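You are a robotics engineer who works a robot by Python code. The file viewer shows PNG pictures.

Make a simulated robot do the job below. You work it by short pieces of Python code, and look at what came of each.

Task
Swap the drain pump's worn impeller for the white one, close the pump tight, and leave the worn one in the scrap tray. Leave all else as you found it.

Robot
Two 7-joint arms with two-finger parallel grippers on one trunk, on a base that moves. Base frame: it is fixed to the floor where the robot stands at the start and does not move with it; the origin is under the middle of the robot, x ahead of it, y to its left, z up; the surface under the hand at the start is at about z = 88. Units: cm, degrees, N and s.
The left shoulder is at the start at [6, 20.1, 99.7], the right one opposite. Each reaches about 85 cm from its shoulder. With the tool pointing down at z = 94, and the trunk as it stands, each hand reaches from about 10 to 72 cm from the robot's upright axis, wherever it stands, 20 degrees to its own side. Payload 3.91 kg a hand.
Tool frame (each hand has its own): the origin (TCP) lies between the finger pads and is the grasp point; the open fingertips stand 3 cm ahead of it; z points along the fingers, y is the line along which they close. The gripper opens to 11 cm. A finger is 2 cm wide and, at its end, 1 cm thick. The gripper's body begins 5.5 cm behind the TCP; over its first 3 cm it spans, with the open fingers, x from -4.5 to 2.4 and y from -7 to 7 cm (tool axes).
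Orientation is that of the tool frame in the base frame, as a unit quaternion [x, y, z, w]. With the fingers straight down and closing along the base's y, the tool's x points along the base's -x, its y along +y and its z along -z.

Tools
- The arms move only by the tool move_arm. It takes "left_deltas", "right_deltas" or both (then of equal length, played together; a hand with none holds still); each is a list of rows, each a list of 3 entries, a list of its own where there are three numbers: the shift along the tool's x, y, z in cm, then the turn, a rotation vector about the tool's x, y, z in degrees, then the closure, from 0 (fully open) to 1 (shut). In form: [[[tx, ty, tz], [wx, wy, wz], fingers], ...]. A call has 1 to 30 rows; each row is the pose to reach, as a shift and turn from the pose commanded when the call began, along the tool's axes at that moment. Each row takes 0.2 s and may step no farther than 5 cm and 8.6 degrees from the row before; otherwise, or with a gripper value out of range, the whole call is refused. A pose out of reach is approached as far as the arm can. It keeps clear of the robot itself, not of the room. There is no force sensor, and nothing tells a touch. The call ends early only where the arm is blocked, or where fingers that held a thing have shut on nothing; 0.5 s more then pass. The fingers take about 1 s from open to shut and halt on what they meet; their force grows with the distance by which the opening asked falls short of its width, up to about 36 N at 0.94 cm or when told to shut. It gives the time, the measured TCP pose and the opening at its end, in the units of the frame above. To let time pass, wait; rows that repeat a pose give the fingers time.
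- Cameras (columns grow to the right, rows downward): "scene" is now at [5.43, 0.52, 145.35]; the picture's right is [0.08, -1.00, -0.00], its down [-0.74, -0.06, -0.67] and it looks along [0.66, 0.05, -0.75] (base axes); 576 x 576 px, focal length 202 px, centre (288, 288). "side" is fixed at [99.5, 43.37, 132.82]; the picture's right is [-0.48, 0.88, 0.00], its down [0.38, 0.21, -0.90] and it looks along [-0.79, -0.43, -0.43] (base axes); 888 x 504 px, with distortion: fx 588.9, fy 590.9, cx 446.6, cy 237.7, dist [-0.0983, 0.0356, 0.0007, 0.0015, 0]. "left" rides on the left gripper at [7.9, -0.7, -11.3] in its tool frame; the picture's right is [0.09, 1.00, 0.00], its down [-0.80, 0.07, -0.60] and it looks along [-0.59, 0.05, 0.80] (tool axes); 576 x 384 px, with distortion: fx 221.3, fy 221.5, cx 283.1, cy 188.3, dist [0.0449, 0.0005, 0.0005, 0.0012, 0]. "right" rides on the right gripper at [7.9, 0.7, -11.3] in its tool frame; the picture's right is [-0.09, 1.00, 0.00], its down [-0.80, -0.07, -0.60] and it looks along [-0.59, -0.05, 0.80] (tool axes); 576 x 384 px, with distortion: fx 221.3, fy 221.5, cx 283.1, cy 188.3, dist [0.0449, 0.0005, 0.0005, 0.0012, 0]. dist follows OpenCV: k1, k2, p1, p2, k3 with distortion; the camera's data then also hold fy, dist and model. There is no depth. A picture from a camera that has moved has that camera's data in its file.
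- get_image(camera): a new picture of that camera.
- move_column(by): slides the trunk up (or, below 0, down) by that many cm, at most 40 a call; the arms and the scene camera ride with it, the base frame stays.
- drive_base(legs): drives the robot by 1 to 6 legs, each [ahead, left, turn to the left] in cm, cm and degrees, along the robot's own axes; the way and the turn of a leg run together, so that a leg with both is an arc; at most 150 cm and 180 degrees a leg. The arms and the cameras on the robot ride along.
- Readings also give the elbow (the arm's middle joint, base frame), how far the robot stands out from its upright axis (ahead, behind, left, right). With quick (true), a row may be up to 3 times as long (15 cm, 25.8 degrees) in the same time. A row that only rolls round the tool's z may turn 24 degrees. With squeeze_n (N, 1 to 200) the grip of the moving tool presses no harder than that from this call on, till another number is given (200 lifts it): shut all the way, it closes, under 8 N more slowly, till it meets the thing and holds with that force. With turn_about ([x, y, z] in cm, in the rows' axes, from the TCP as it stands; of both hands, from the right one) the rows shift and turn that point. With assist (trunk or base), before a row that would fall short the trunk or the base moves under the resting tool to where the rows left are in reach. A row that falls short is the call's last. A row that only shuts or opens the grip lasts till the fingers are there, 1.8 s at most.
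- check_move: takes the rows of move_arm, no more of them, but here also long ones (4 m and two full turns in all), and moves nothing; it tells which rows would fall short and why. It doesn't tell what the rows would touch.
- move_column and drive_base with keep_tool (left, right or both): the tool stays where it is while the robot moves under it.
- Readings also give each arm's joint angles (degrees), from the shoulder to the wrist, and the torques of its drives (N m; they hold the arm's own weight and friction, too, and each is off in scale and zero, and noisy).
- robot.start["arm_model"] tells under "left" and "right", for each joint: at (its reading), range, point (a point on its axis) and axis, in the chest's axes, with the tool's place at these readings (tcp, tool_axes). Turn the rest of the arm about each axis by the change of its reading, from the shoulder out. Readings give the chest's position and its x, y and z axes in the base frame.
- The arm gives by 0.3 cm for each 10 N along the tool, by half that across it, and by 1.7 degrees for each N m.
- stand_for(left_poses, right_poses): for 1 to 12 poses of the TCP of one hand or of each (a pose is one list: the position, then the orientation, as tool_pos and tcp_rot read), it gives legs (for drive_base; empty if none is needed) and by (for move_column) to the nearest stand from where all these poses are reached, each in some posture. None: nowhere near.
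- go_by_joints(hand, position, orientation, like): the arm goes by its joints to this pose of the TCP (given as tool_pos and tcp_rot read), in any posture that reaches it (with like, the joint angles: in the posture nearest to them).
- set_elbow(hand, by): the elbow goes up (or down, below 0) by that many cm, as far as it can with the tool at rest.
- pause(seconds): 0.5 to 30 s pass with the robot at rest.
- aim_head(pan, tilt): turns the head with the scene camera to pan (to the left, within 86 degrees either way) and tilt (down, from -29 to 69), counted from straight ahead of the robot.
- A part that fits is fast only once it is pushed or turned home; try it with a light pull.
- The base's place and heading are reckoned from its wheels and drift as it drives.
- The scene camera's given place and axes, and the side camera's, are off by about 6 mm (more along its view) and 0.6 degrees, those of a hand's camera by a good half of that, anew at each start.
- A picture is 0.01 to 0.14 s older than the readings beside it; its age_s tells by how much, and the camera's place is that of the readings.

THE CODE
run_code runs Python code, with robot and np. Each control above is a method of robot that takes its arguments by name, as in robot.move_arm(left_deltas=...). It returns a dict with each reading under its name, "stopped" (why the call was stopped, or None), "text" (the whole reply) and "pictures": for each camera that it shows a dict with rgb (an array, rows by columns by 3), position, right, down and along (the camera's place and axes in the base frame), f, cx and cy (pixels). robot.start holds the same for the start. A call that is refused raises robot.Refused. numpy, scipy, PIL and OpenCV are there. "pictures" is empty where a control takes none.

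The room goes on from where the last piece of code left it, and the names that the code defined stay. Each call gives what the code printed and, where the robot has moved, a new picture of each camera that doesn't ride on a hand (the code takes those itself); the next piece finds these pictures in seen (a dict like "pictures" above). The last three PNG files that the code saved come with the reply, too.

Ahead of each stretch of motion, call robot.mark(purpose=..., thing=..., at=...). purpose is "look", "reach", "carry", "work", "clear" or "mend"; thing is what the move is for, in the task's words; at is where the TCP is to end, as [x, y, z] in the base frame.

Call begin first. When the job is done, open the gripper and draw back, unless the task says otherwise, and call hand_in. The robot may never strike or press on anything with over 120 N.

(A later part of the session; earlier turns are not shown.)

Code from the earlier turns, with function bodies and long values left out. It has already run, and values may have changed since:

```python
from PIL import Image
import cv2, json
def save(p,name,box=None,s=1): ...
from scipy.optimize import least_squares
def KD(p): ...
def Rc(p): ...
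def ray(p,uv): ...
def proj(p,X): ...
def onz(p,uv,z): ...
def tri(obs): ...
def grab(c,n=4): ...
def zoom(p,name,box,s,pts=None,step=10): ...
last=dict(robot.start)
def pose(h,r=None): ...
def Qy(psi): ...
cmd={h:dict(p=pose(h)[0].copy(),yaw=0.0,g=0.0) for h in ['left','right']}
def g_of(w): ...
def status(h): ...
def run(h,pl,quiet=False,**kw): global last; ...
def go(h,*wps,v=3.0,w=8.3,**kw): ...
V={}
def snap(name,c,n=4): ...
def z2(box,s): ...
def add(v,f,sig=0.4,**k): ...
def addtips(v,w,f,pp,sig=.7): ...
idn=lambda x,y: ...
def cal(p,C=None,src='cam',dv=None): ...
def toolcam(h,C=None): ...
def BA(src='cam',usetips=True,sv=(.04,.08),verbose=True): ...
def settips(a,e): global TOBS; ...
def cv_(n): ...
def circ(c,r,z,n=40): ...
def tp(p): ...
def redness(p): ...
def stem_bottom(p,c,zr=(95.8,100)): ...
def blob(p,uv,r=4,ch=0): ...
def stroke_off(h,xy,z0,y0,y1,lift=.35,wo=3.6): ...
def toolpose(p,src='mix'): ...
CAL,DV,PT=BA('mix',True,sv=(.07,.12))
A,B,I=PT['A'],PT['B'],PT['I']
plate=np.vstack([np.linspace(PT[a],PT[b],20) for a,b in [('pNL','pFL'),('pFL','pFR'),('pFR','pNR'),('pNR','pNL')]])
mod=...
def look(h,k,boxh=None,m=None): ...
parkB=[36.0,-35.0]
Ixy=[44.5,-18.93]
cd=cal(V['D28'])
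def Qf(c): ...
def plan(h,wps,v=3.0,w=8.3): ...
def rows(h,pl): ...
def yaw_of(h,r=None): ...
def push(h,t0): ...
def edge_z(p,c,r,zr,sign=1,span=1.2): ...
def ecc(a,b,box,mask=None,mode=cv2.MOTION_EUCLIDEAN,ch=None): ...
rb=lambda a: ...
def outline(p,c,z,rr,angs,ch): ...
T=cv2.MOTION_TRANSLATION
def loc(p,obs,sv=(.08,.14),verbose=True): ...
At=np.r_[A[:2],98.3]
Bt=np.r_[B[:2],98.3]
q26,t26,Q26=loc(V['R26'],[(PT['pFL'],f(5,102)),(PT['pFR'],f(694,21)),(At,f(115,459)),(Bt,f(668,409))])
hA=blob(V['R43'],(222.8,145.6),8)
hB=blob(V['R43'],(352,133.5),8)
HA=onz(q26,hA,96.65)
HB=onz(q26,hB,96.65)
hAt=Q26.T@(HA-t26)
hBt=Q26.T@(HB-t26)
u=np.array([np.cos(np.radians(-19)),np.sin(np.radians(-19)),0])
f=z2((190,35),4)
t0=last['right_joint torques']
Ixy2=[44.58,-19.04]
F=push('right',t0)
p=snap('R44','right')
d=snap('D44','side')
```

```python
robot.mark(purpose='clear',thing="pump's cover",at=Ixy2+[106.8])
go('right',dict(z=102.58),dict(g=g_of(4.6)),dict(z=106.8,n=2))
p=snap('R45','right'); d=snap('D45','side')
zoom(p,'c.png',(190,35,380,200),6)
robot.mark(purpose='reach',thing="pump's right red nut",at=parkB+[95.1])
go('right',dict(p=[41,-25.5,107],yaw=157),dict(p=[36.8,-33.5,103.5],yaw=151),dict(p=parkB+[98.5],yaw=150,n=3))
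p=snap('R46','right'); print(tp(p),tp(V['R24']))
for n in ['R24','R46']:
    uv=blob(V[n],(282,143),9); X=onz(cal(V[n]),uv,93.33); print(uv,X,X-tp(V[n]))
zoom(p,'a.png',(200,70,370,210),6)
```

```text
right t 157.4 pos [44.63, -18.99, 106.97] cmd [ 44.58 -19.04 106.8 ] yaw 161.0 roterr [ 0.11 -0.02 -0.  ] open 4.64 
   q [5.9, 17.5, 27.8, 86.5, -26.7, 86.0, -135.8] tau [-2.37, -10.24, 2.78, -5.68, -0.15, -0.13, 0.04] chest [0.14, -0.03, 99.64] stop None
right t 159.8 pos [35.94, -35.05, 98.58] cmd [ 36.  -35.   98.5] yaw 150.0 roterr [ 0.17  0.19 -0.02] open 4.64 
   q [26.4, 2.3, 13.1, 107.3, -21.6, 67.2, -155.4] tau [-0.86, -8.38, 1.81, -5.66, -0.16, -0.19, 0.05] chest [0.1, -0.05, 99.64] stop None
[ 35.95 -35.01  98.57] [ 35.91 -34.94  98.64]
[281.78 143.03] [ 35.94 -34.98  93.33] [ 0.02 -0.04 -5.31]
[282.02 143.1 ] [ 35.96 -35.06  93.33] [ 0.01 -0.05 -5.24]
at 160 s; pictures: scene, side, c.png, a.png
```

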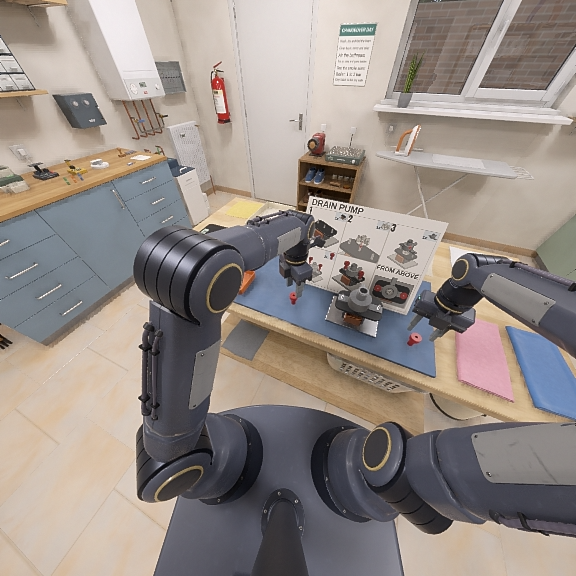

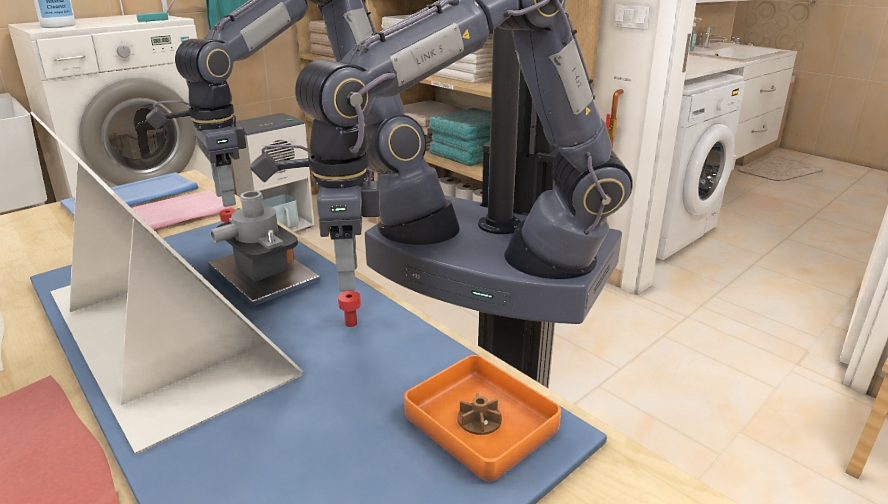

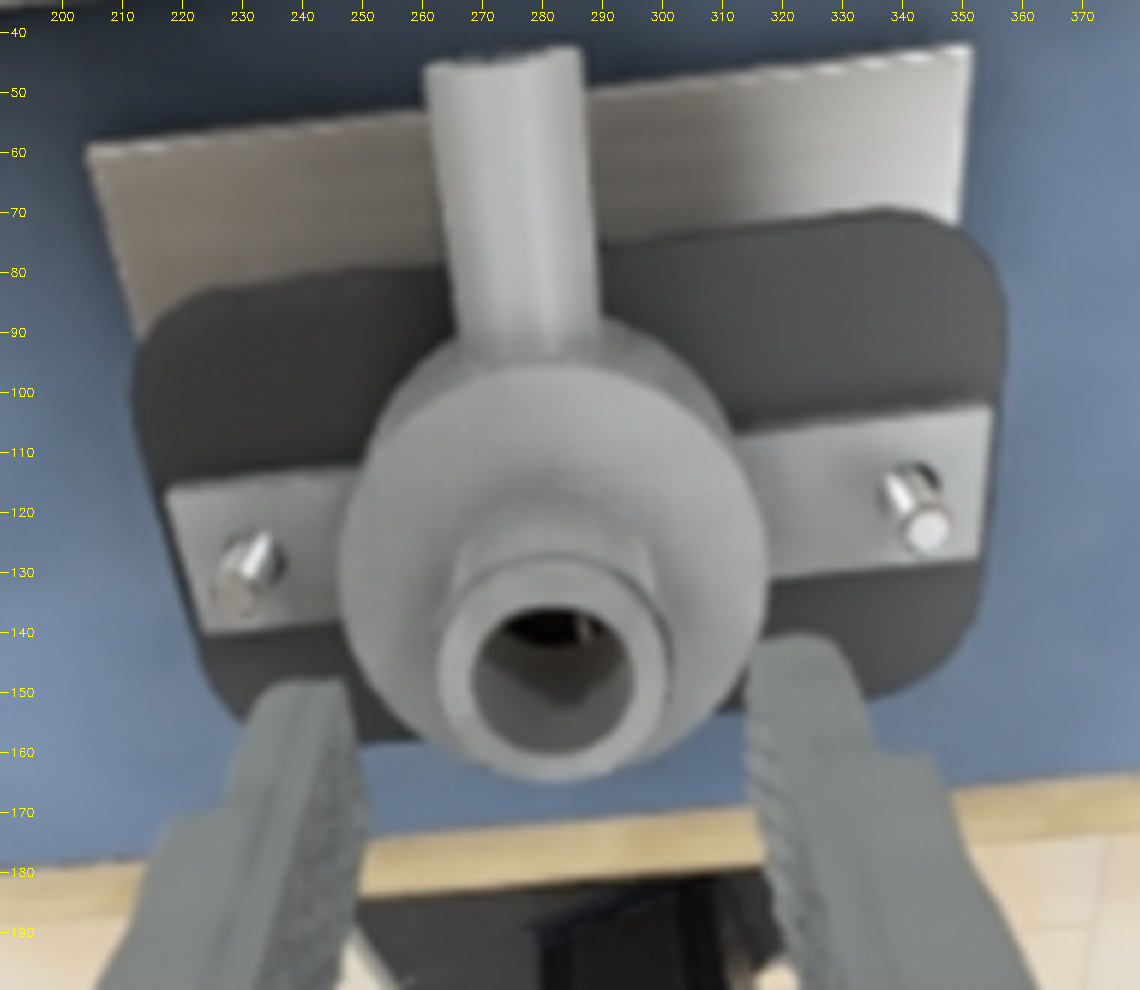

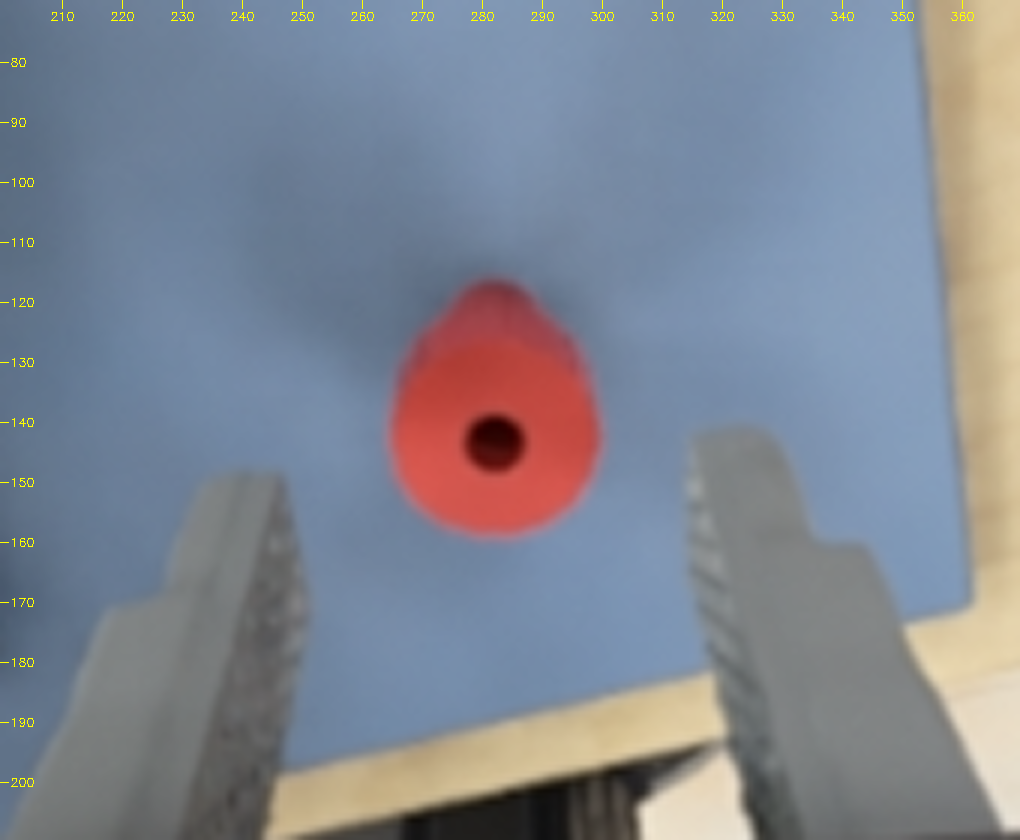

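```python
go('right',dict(p=[36.0,-35.04,95.1],n=3,g=g_of(3.6)),dict(g=1))
p=snap('R47','right'); print(blob(p,(282,165),10))
if 2.5<last['right_opening']<2.85:
    robot.mark(purpose='carry',thing="pump's right red nut",at=[42.64,-24.42,103.2])
    go('right',dict(z=98.5,n=2),dict(p=[37,-33.3,103.5],yaw=155),dict(p=[40.5,-28,106],yaw=170),dict(p=[42.64,-24.42,105.9],yaw=182),dict(z=104.85,n=2))
    p=snap('R48','right'); d=snap('D48','side'); print(tp(p),blob(p,(282,165),10))
    mB=np.vstack([circ(B,.75,98.85,20),circ(B,1.4,103.05),circ(B,.3,98.3,10),circ(A,.3,98.3,10),plate])
    zoom(p,'a.png',(135,45,335,195),6,proj(cal(p),mB))
    zoom(d,'b.png',(210,160,275,225),14,proj(cal(d),mB))
```

```text
right t 161.4 pos [35.91, -34.99, 95.15] cmd [ 36.   -35.04  95.1 ] yaw 150.0 roterr [-0.3   0.2  -0.13] open 2.65 
   q [27.0, 5.1, 12.1, 110.9, -23.8, 60.9, -153.7] tau [-1.02, -9.22, 1.9, -5.56, -0.07, -0.07, -0.03] chest [0.11, -0.05, 99.64] stop None
[281.44 164.88]
right t 164.2 pos [42.62, -24.46, 104.98] cmd [ 42.64 -24.42 104.85] yaw 182.0 roterr [0.11 0.23 0.18] open 2.65 
   q [16.0, 12.4, 28.5, 92.7, -25.7, 81.9, -165.0] tau [-1.57, -10.56, 2.59, -5.88, 0.0, -0.05, -0.02] chest [0.21, -0.06, 99.65] stop None
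[ 42.61 -24.32 104.92] [281.43 165.14]
at 164 s; pictures: scene, side, a.png, b.png
```

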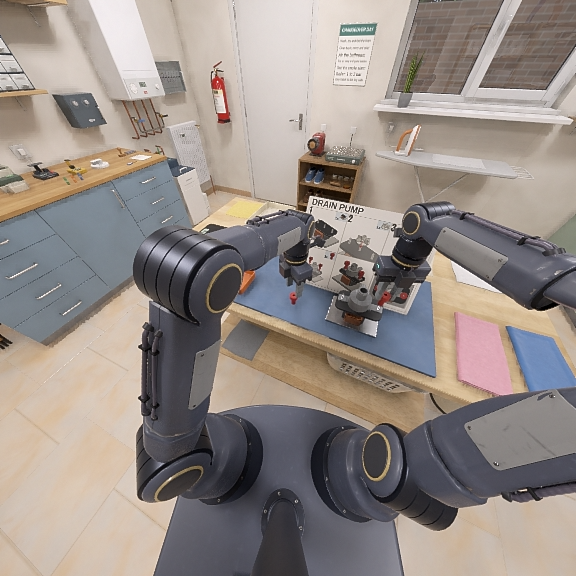

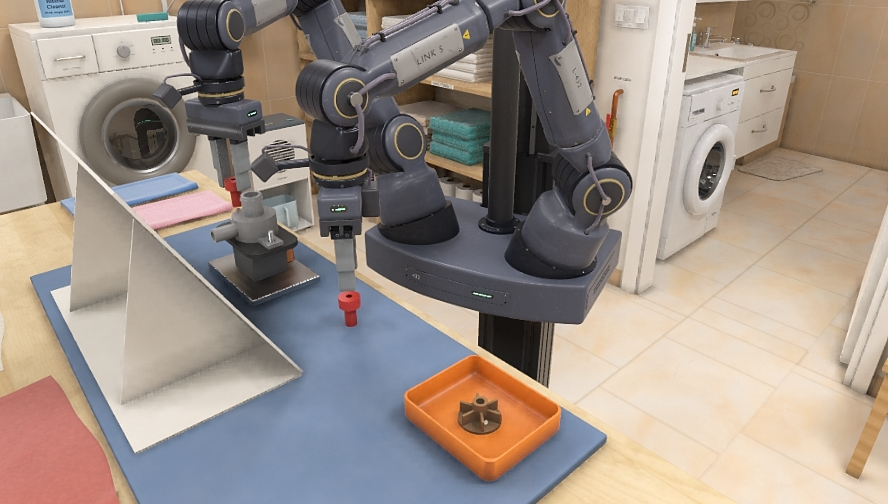

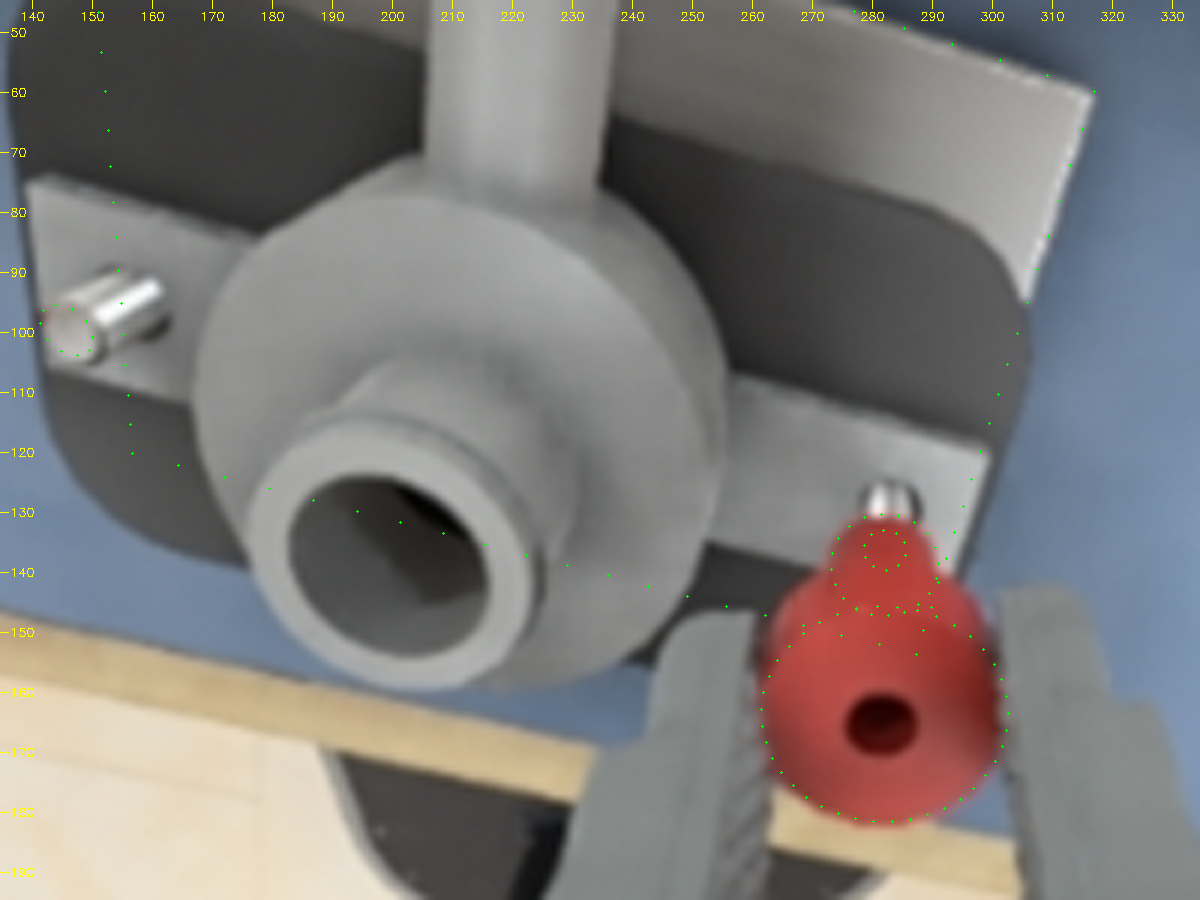

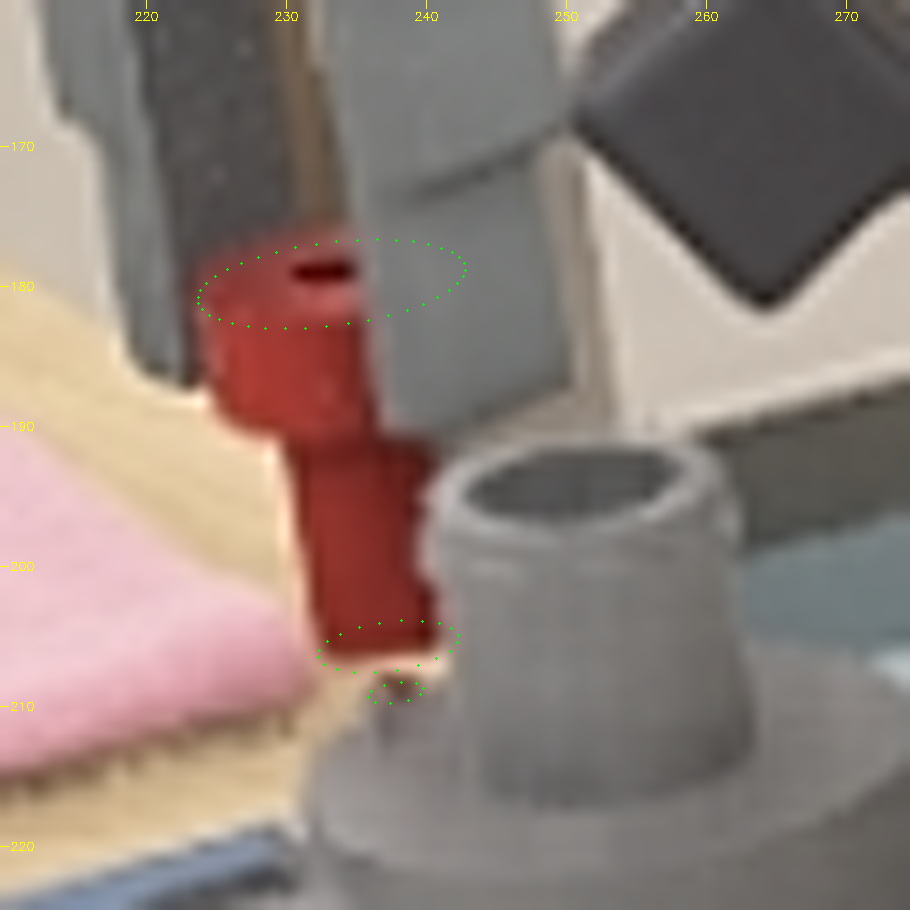

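```python
t0=last['right_joint torques']
Bxy=[42.60,-24.46]
go('right',dict(p=Bxy+[104.5]),dict(z=103.8,n=3)); F=push('right',t0); print('F',F)
if F<5:
    go('right',dict(z=102.98,n=3)); print('F',push('right',t0))
p=snap('R49','right'); d=snap('D49','side',8); print(tp(p),blob(p,(282,165),10))
def topz(d,c,zg,ref):
    uv=blob(d,proj(cd,np.r_[c[:2],zg])[0],(3.6,2.2)); zs=np.arange(100,104,.005); pv=proj(cd,np.c_[np.tile(c[:2],(len(zs),1)),zs]); i=np.argmin(abs(pv[:,1]-uv[1])); return round(zs[i]-ref,3),round(uv[0]-pv[i,0],2)
refB=topz(V['D15'],B,101,0)[0]
for n,zg in [('D0',101),('D15',101),('D16',101),('D17',101.1),('D18',101.2),('D19',101.3),('D20',101.4),('D21',101.7),('D48',103.1),('D49',101.4)]: print(n,topz(V[n],B,zg,refB))
zoom(p,'a.png',(135,45,335,195),6)
zoom(d,'b.png',(210,160,275,225),14,proj(cal(d),mod))
```

```text
right t 165.4 pos [42.67, -24.36, 103.87] cmd [ 42.6  -24.46 103.8 ] yaw 182.0 roterr [0.11 0.35 0.18] open 2.65 
   q [16.4, 12.8, 28.2, 94.1, -26.0, 80.1, -164.8] tau [-1.77, -10.18, 2.6, -6.03, -0.04, -0.25, -0.01] chest [0.21, -0.06, 99.65] stop None
F 0.4
right t 166.1 pos [42.49, -24.49, 103.13] cmd [ 42.6  -24.46 102.98] yaw 182.0 roterr [0.11 0.23 0.18] open 2.65 
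   q [16.6, 12.9, 28.0, 95.1, -26.2, 78.8, -164.7] tau [-1.26, -8.64, 2.09, -5.77, -0.02, -0.31, -0.04] chest [0.18, -0.05, 99.66] stop None
F 3.1
[ 42.55 -24.42 103.18] [281.4  165.16]
D0 (np.float64(-0.005), np.float64(-0.06))
D15 (np.float64(-0.0), np.float64(0.11))
D16 (np.float64(-0.0), np.float64(-0.02))
D17 (np.float64(0.12), np.float64(-0.9))
D18 (np.float64(0.215), np.float64(-0.5))
D19 (np.float64(0.325), np.float64(-0.1))
D20 (np.float64(0.445), np.float64(-0.05))
D21 (np.float64(0.74), np.float64(0.22))
D48 (np.float64(2.195), np.float64(-0.12))
D49 (np.float64(0.48), np.float64(-0.02))
at 166 s; pictures: scene, side, a.png, b.png
```

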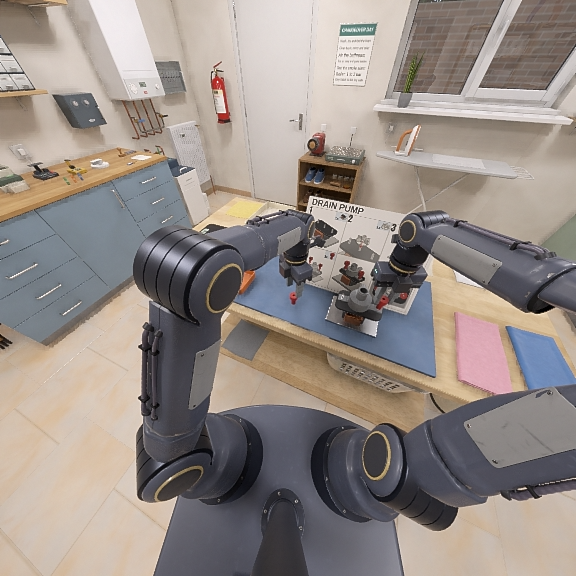

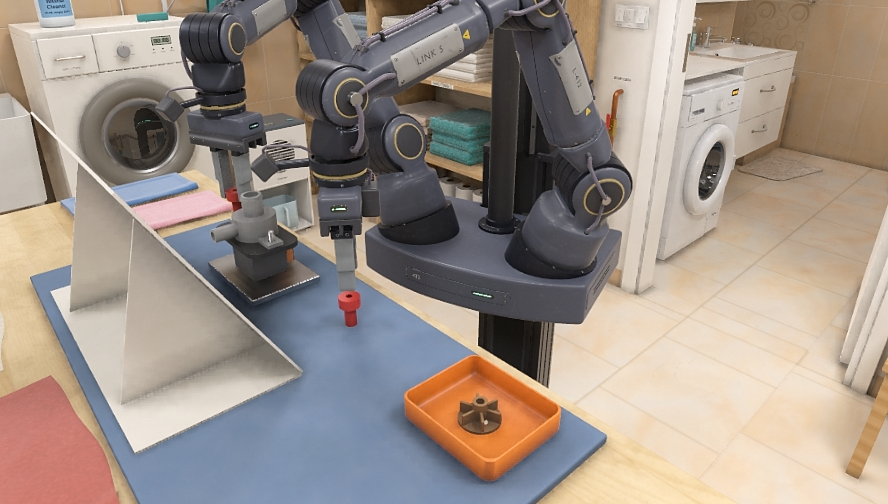

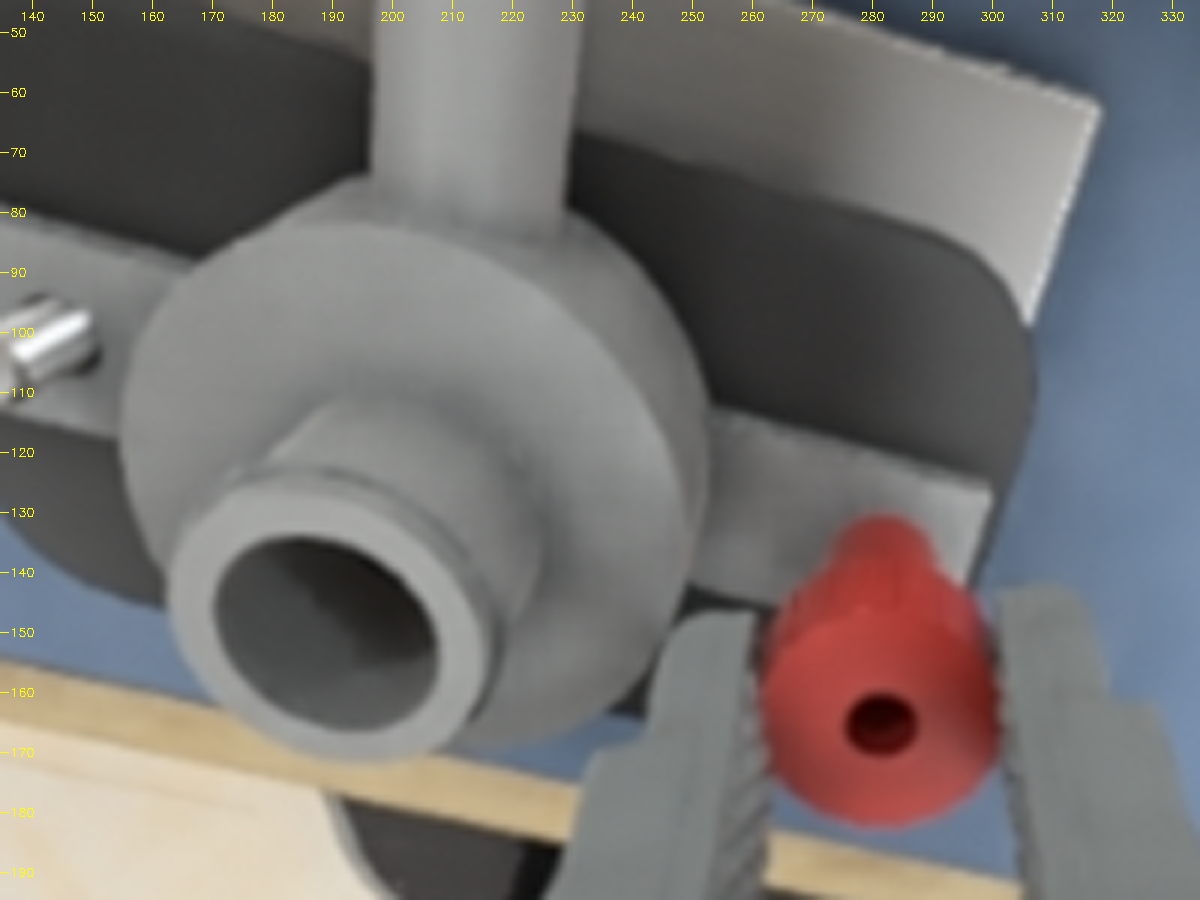

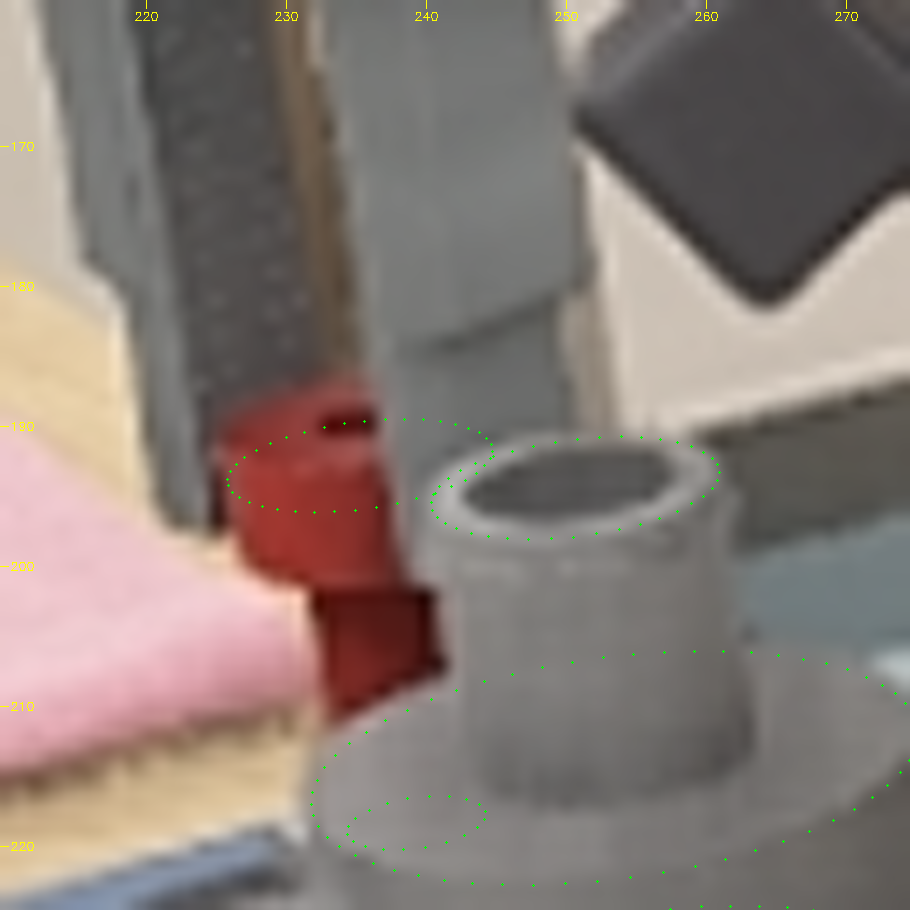

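```python
robot.mark(purpose='work',thing="pump's right red nut (screw on)",at=Bxy+[102.7])
Bxy=[42.62,-24.40]
go('right',dict(p=Bxy+[102.85],yaw=-156,w=23.5)); onB=338
p=snap('R50','right'); d=snap('D50','side',8); print(onB,topz(d,B,101.3,refB),blob(p,(282,165),10))
zoom(d,'b.png',(195,150,330,310),7,proj(cal(d),mod))
```

```text
right t 169.7 pos [42.61, -24.42, 102.94] cmd [ 42.62 -24.4  102.85] yaw -156.0 roterr [-0.02  0.11 -0.35] open 2.65 
   q [-15.1, 11.9, -9.9, 95.3, -18.7, 75.7, 167.0] tau [-3.42, -6.06, 2.68, -6.04, 0.5, -0.68, 0.03] chest [0.17, -0.08, 99.66] stop None
338 (np.float64(0.34), np.float64(0.06)) [281.34 165.14]
at 170 s; pictures: scene, side, b.png
```

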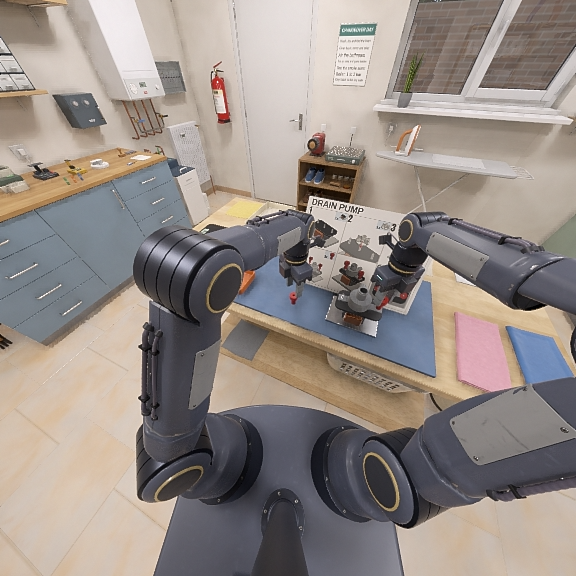

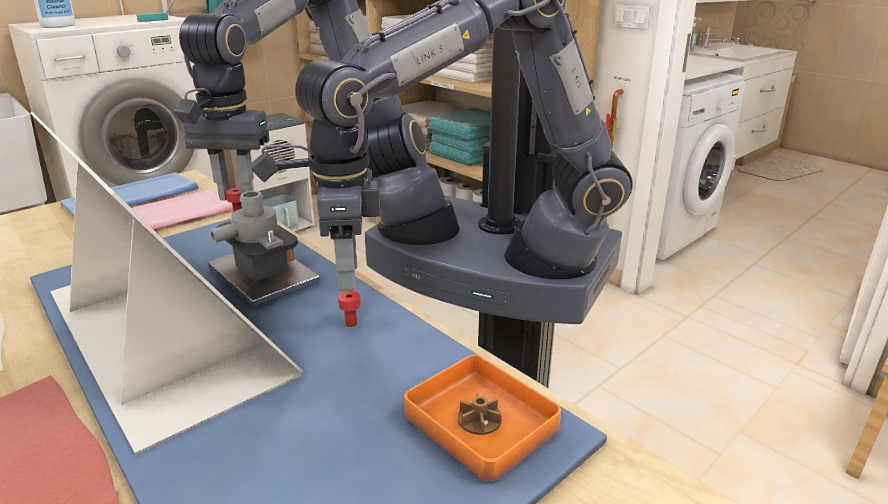

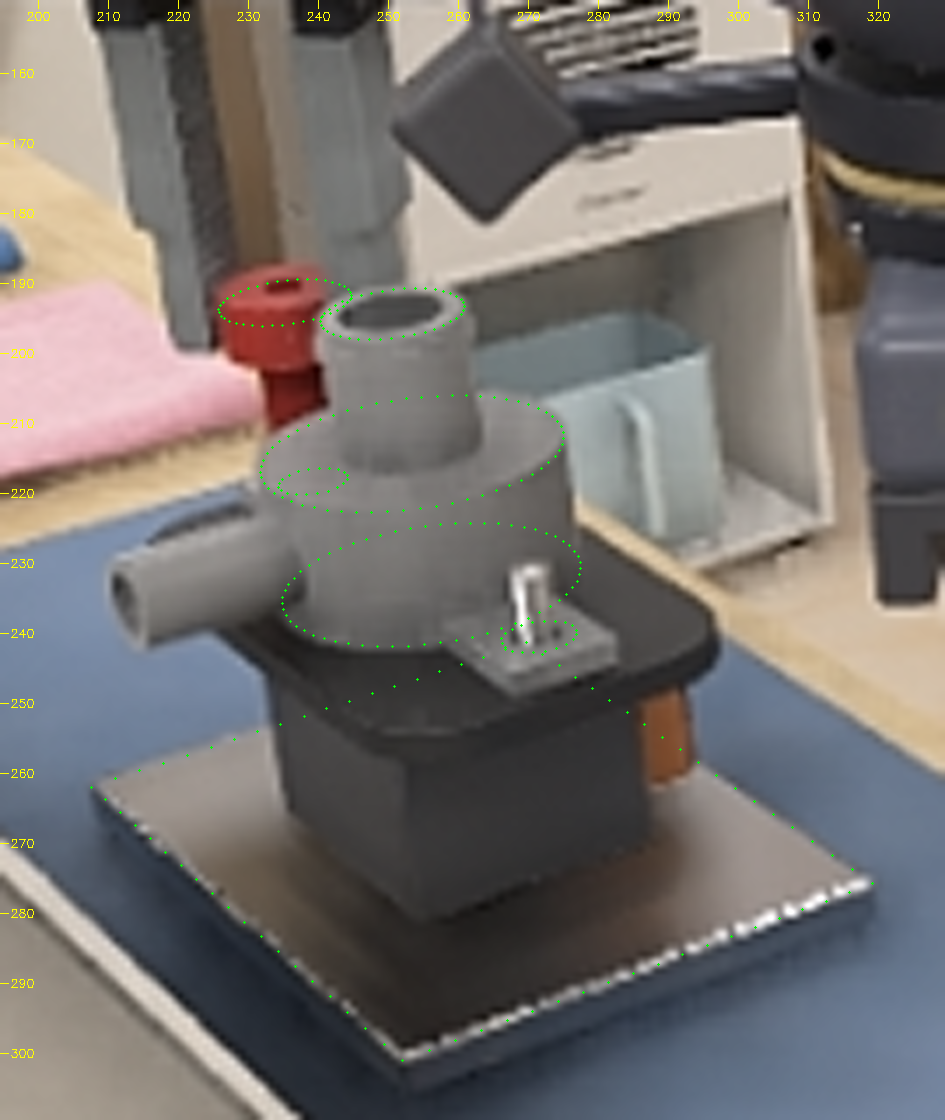

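```python
def regrip(h,xy,z0,y0,wo=3.7):
    go(h,dict(g=g_of(wo)),dict(p=list(xy)+[z0],yaw=y0,w=23.5),dict(n=1),dict(g=1))
rise=.34
for i in range(2):
    z0=102.75+rise
    regrip('right',Bxy,z0,184)
    go('right',dict(yaw=-156,z=z0-.15,w=23.5)); onB+=340
    p=snap('R%d'%(51+i),'right'); d=snap('D%d'%(51+i),'side',8); rise=topz(d,B,101+rise-.11,refB)[0]; print('==',onB,rise,blob(p,(282,165),10))
    if last['stopped'] or abs(last['right_joint torques'][6])>.2: break
zoom(d,'b.png',(195,150,330,310),7,proj(cal(d),mod))
```

```text
right t 174.7 pos [42.76, -24.48, 103.17] cmd [ 42.62 -24.4  103.09] yaw 184.0 roterr [-0.12  0.23  0.01] open 2.61 
   q [15.8, 13.0, 27.2, 95.0, -26.2, 79.0, -166.6] tau [-3.0, -9.66, 3.47, -5.52, 0.36, -0.15, 0.03] chest [0.21, -0.08, 99.63] stop None
right t 178.2 pos [42.62, -24.35, 103.12] cmd [ 42.62 -24.4  102.94] yaw -156.0 roterr [-0.02  0.11  0.01] open 2.61 
   q [-15.7, 12.0, -10.6, 95.1, -18.5, 75.8, 166.5] tau [-2.14, -6.53, 1.57, -5.31, 0.2, -0.05, 0.04] chest [0.19, -0.06, 99.63] stop None
== 678 0.25 [281.45 165.25]
right t 182.8 pos [42.57, -24.36, 103.11] cmd [ 42.62 -24.4  103.  ] yaw 184.0 roterr [-0.01  0.34 -0.22] open 2.69 
   q [15.5, 12.9, 26.6, 95.3, -26.0, 78.5, -166.5] tau [-3.18, -10.11, 3.74, -6.0, 0.2, -0.44, 0.05] chest [0.21, -0.09, 99.68] stop None
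right t 186.4 pos [42.56, -24.47, 102.92] cmd [ 42.62 -24.4  102.85] yaw -156.0 roterr [ 0.06  0.25 -0.35] open 2.69 
   q [-16.1, 12.0, -11.1, 95.6, -18.4, 75.4, 166.6] tau [-3.35, -7.59, 2.51, -6.14, 0.57, -0.25, 0.06] chest [0.2, -0.09, 99.68] stop None
== 1018 0.135 [281.32 164.56]
at 186 s; pictures: scene, side, b.png
```

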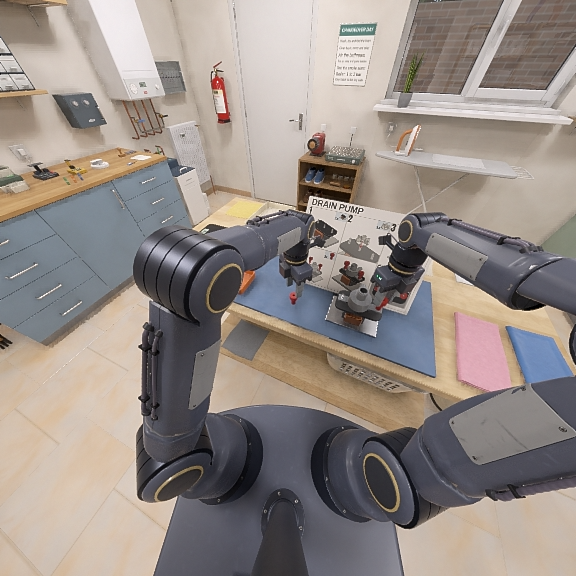

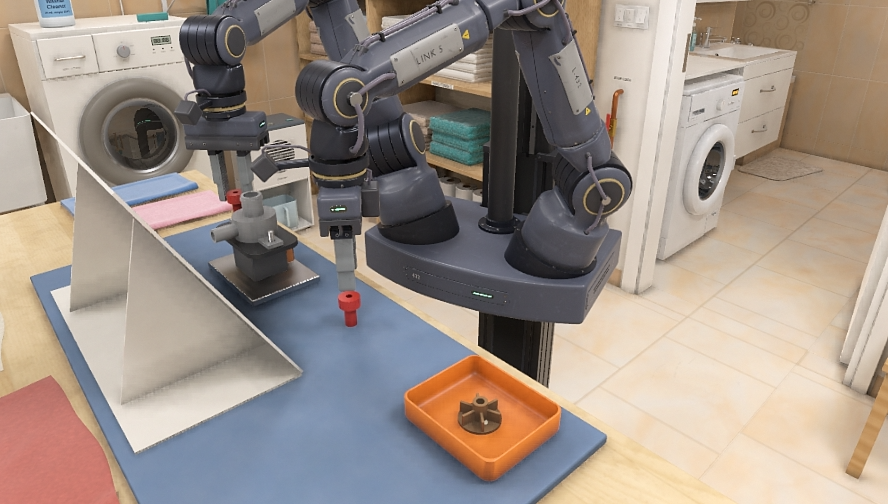

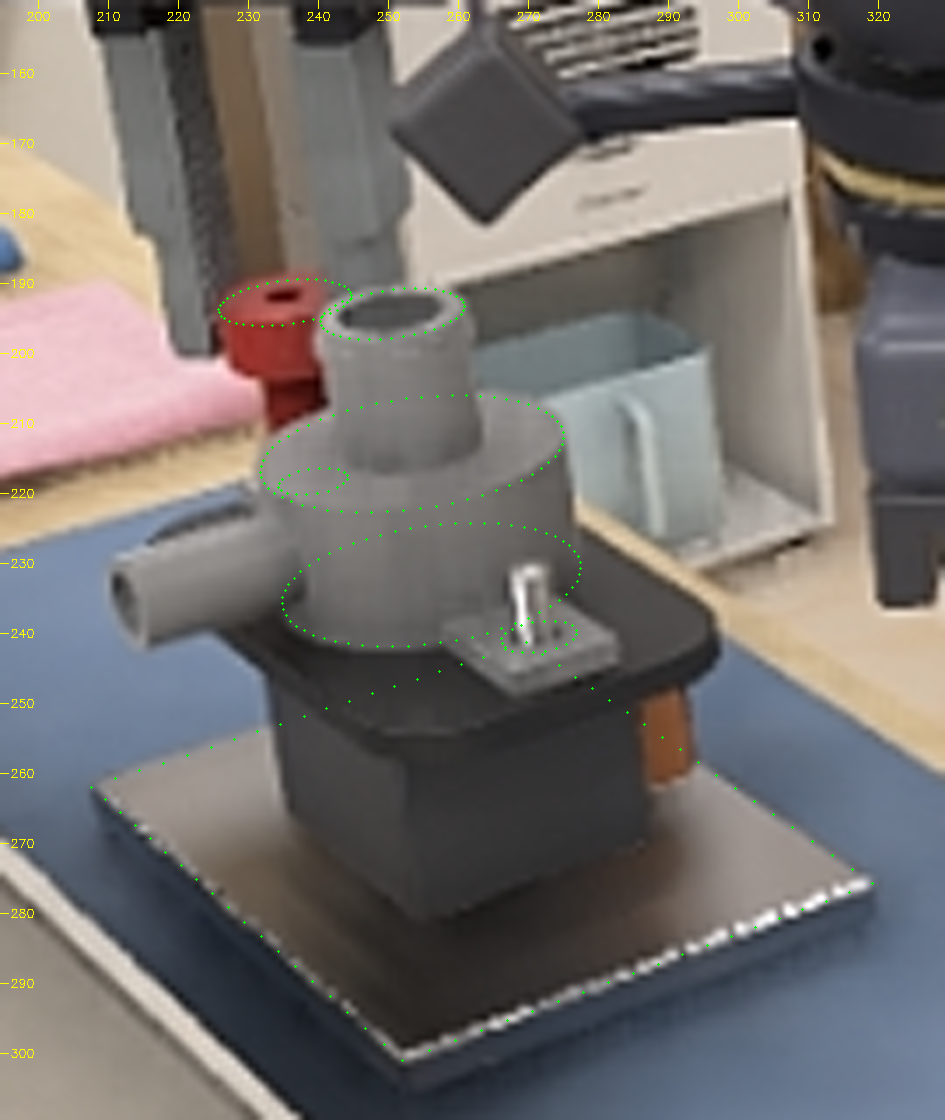

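```python
z0=102.72+rise
regrip('right',Bxy,z0,184)
for y,z in [(-110,z0-.11),(-156,z0-.13)]:
    onB+=cmd['right']['yaw']-y
    go('right',dict(yaw=y,z=z,w=23.5))
    if last['stopped'] or abs(last['right_joint torques'][6])>.2: break
p=snap('R53','right'); d=snap('D53','side',8); rise=topz(d,B,101,refB)[0]; print('==',onB,rise,blob(p,(282,165),10))
def pumpshift(d): return ecc(V['D44'],d,(205,250,300,308))
print(pumpshift(d))
zoom(d,'b.png',(195,150,330,310),7,proj(cal(d),mod))
```

```text
right t 191.0 pos [42.53, -24.46, 102.97] cmd [ 42.62 -24.4  102.86] yaw 184.0 roterr [ 0.   -0.11  0.01] open 2.65 
   q [15.0, 12.6, 25.8, 95.8, -25.8, 77.7, -166.9] tau [-2.9, -9.76, 3.54, -5.6, 0.37, -0.23, 0.07] chest [0.11, -0.11, 99.71] stop None
right t 194.1 pos [42.57, -24.51, 102.87] cmd [ 42.62 -24.4  102.75] yaw -110.0 roterr [ 0.    0.   -0.36] open 2.63 
   q [-9.3, 11.7, -3.3, 95.6, -19.9, 75.7, 122.0] tau [-3.06, -7.47, 2.43, -5.03, 0.5, -0.22, 0.04] chest [0.15, -0.01, 99.53] stop None
right t 194.9 pos [42.54, -24.44, 102.92] cmd [ 42.62 -24.4  102.73] yaw -156.0 roterr [ 0.14 -0.09 -0.46] open 2.63 
   q [-13.7, 11.7, -8.4, 95.8, -18.9, 75.2, 167.2] tau [-3.12, -7.01, 2.52, -5.06, 0.58, -0.21, 0.05] chest [0.16, -0.01, 99.54] stop None
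== 1358.0 0.01 [281.35 163.99]
(0.987, np.float32(-0.03), array([-0.1 , -0.04]))
at 195 s; pictures: scene, side, b.png
```

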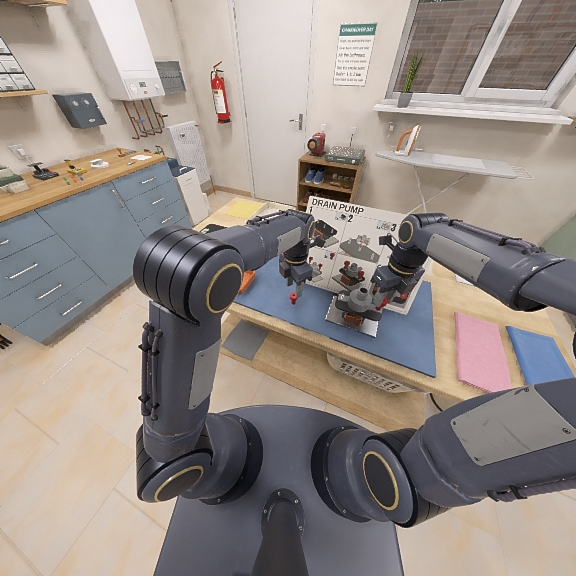

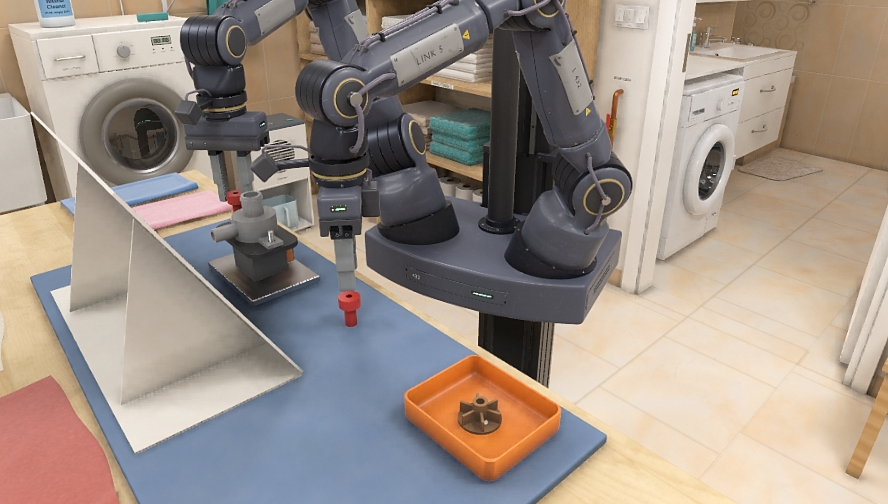

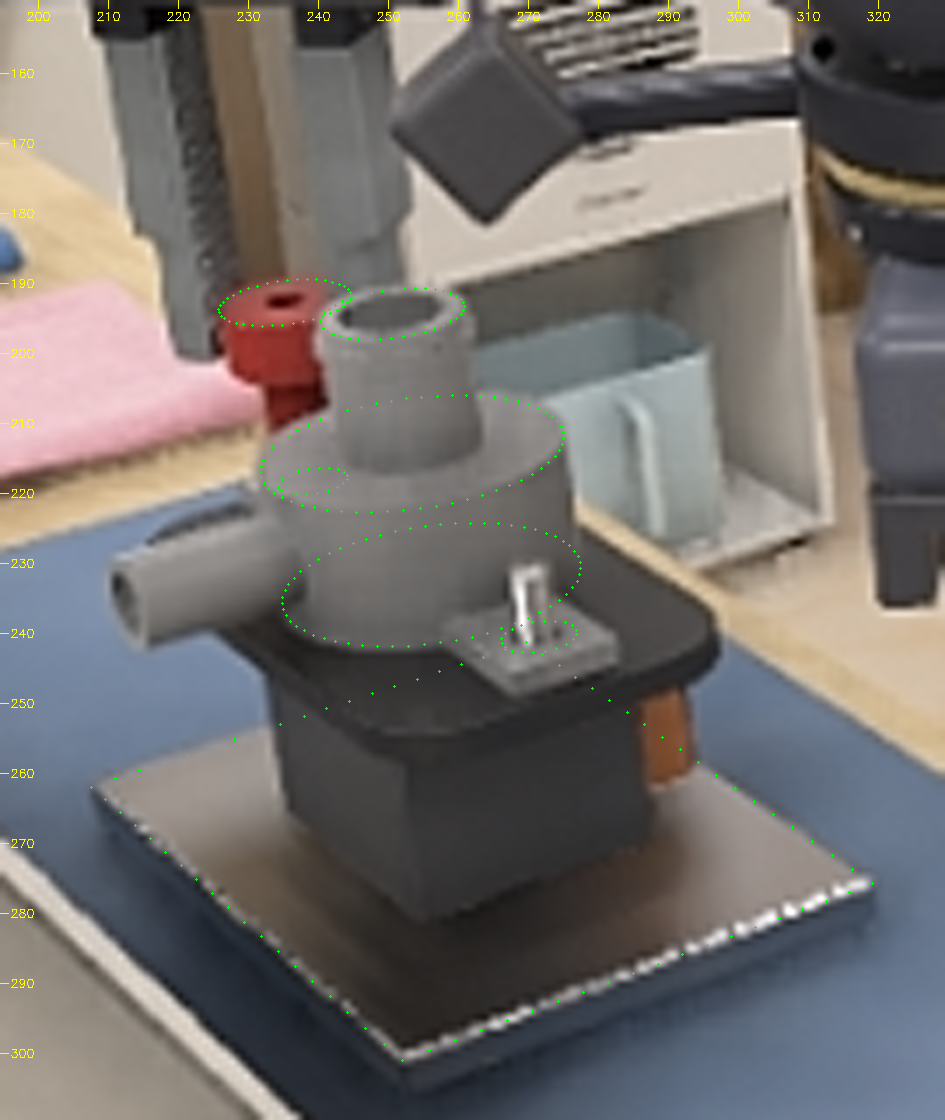

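```python
regrip('right',Bxy,102.68,40)
def tighten(h,step,ymin,thr,base,n=1):
    tot=0
    while cmd[h]['yaw']-step>=ymin:
        go(h,dict(yaw=cmd[h]['yaw']-step,w=23.5,n=n),quiet=True); tot+=step
        tq=last[h+'_joint torques'][6]-base; ps=pumpshift(grab('side',1))
        print(cmd[h]['yaw'],'tq',round(tq,2),'lag',yaw_of(h)[2].round(2),'open',last[h+'_opening'],ps)
        if last['stopped'] or abs(tq)>thr or np.abs(ps[2]).max()>.6: break
    return tot
onB+=tighten('right',20,-150,.12,.03); print(onB)
```

```text
right t 198.5 pos [42.67, -24.36, 102.67] cmd [ 42.62 -24.4  102.68] yaw 40.0 roterr [-0.04  0.11 -0.12] open 2.65 
   q [2.3, 12.0, 10.4, 95.8, -22.6, 76.4, -25.8] tau [-2.34, -9.71, 2.54, -5.28, 0.19, 0.13, 0.02] chest [0.18, -0.0, 99.53] stop None
20.0 tq -0.06 lag -0.19 open 2.65 (0.992, np.float32(-0.05), array([-0.06, -0.02]))
0.0 tq -0.09 lag 0.0 open 2.65 (0.992, np.float32(-0.05), array([-0.06, -0.02]))
-20.0 tq -0.05 lag -0.04 open 2.65 (0.991, np.float32(-0.05), array([-0.06, -0.03]))
-40.0 tq 0.08 lag 0.01 open 2.65 (0.99, np.float32(-0.06), array([-0.06, -0.03]))
-60.0 tq 0.24 lag 0.41 open 2.66 (0.99, np.float32(-0.03), array([-0.07, -0.04]))
1458.0
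at 202 s; pictures: scene, side
```

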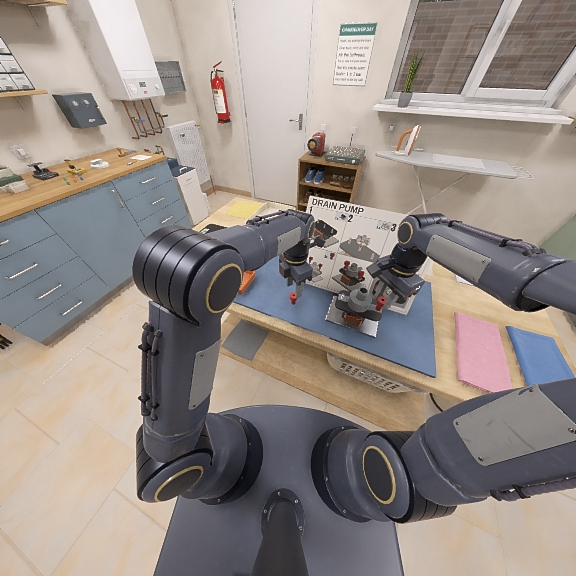

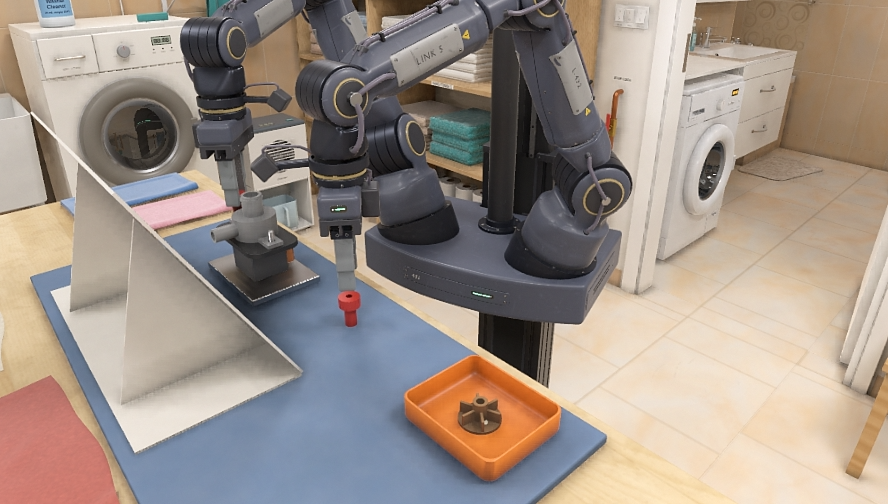

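```python
p0=snap('R54','right',8)
onB+=tighten('right',10,-90,.52,-.03); print(onB)
p=snap('R55','right',8); d=snap('D55','side',8); print(topz(d,B,101,refB)); status('right')
Image.fromarray(np.hstack([zoom(V[n],None,(250,120,315,190),10) for n in ['R54','R55']])).save('a.png')
zoom(d,'b.png',(195,150,330,310),7,proj(cal(d),mod))
```

```text
-70.0 tq 0.38 lag 0.52 open 2.62 (0.99, np.float32(-0.04), array([-0.06, -0.04]))
-80.0 tq 0.55 lag 0.96 open 2.62 (0.99, np.float32(-0.03), array([-0.07, -0.04]))
1478.0
(np.float64(0.015), np.float64(0.76))
right t 203.2 pos [42.72, -24.37, 102.62] cmd [ 42.62 -24.4  102.68] yaw -80.0 roterr [0.31 0.19 0.96] open 2.62 
   q [-8.6, 11.9, -2.5, 95.8, -19.9, 75.6, 90.9] tau [-2.54, -11.19, 1.9, -8.48, 0.13, -0.18, 0.52] chest [0.2, 0.01, 99.53] stop None
at 203 s; pictures: scene, side, a.png, b.png
```

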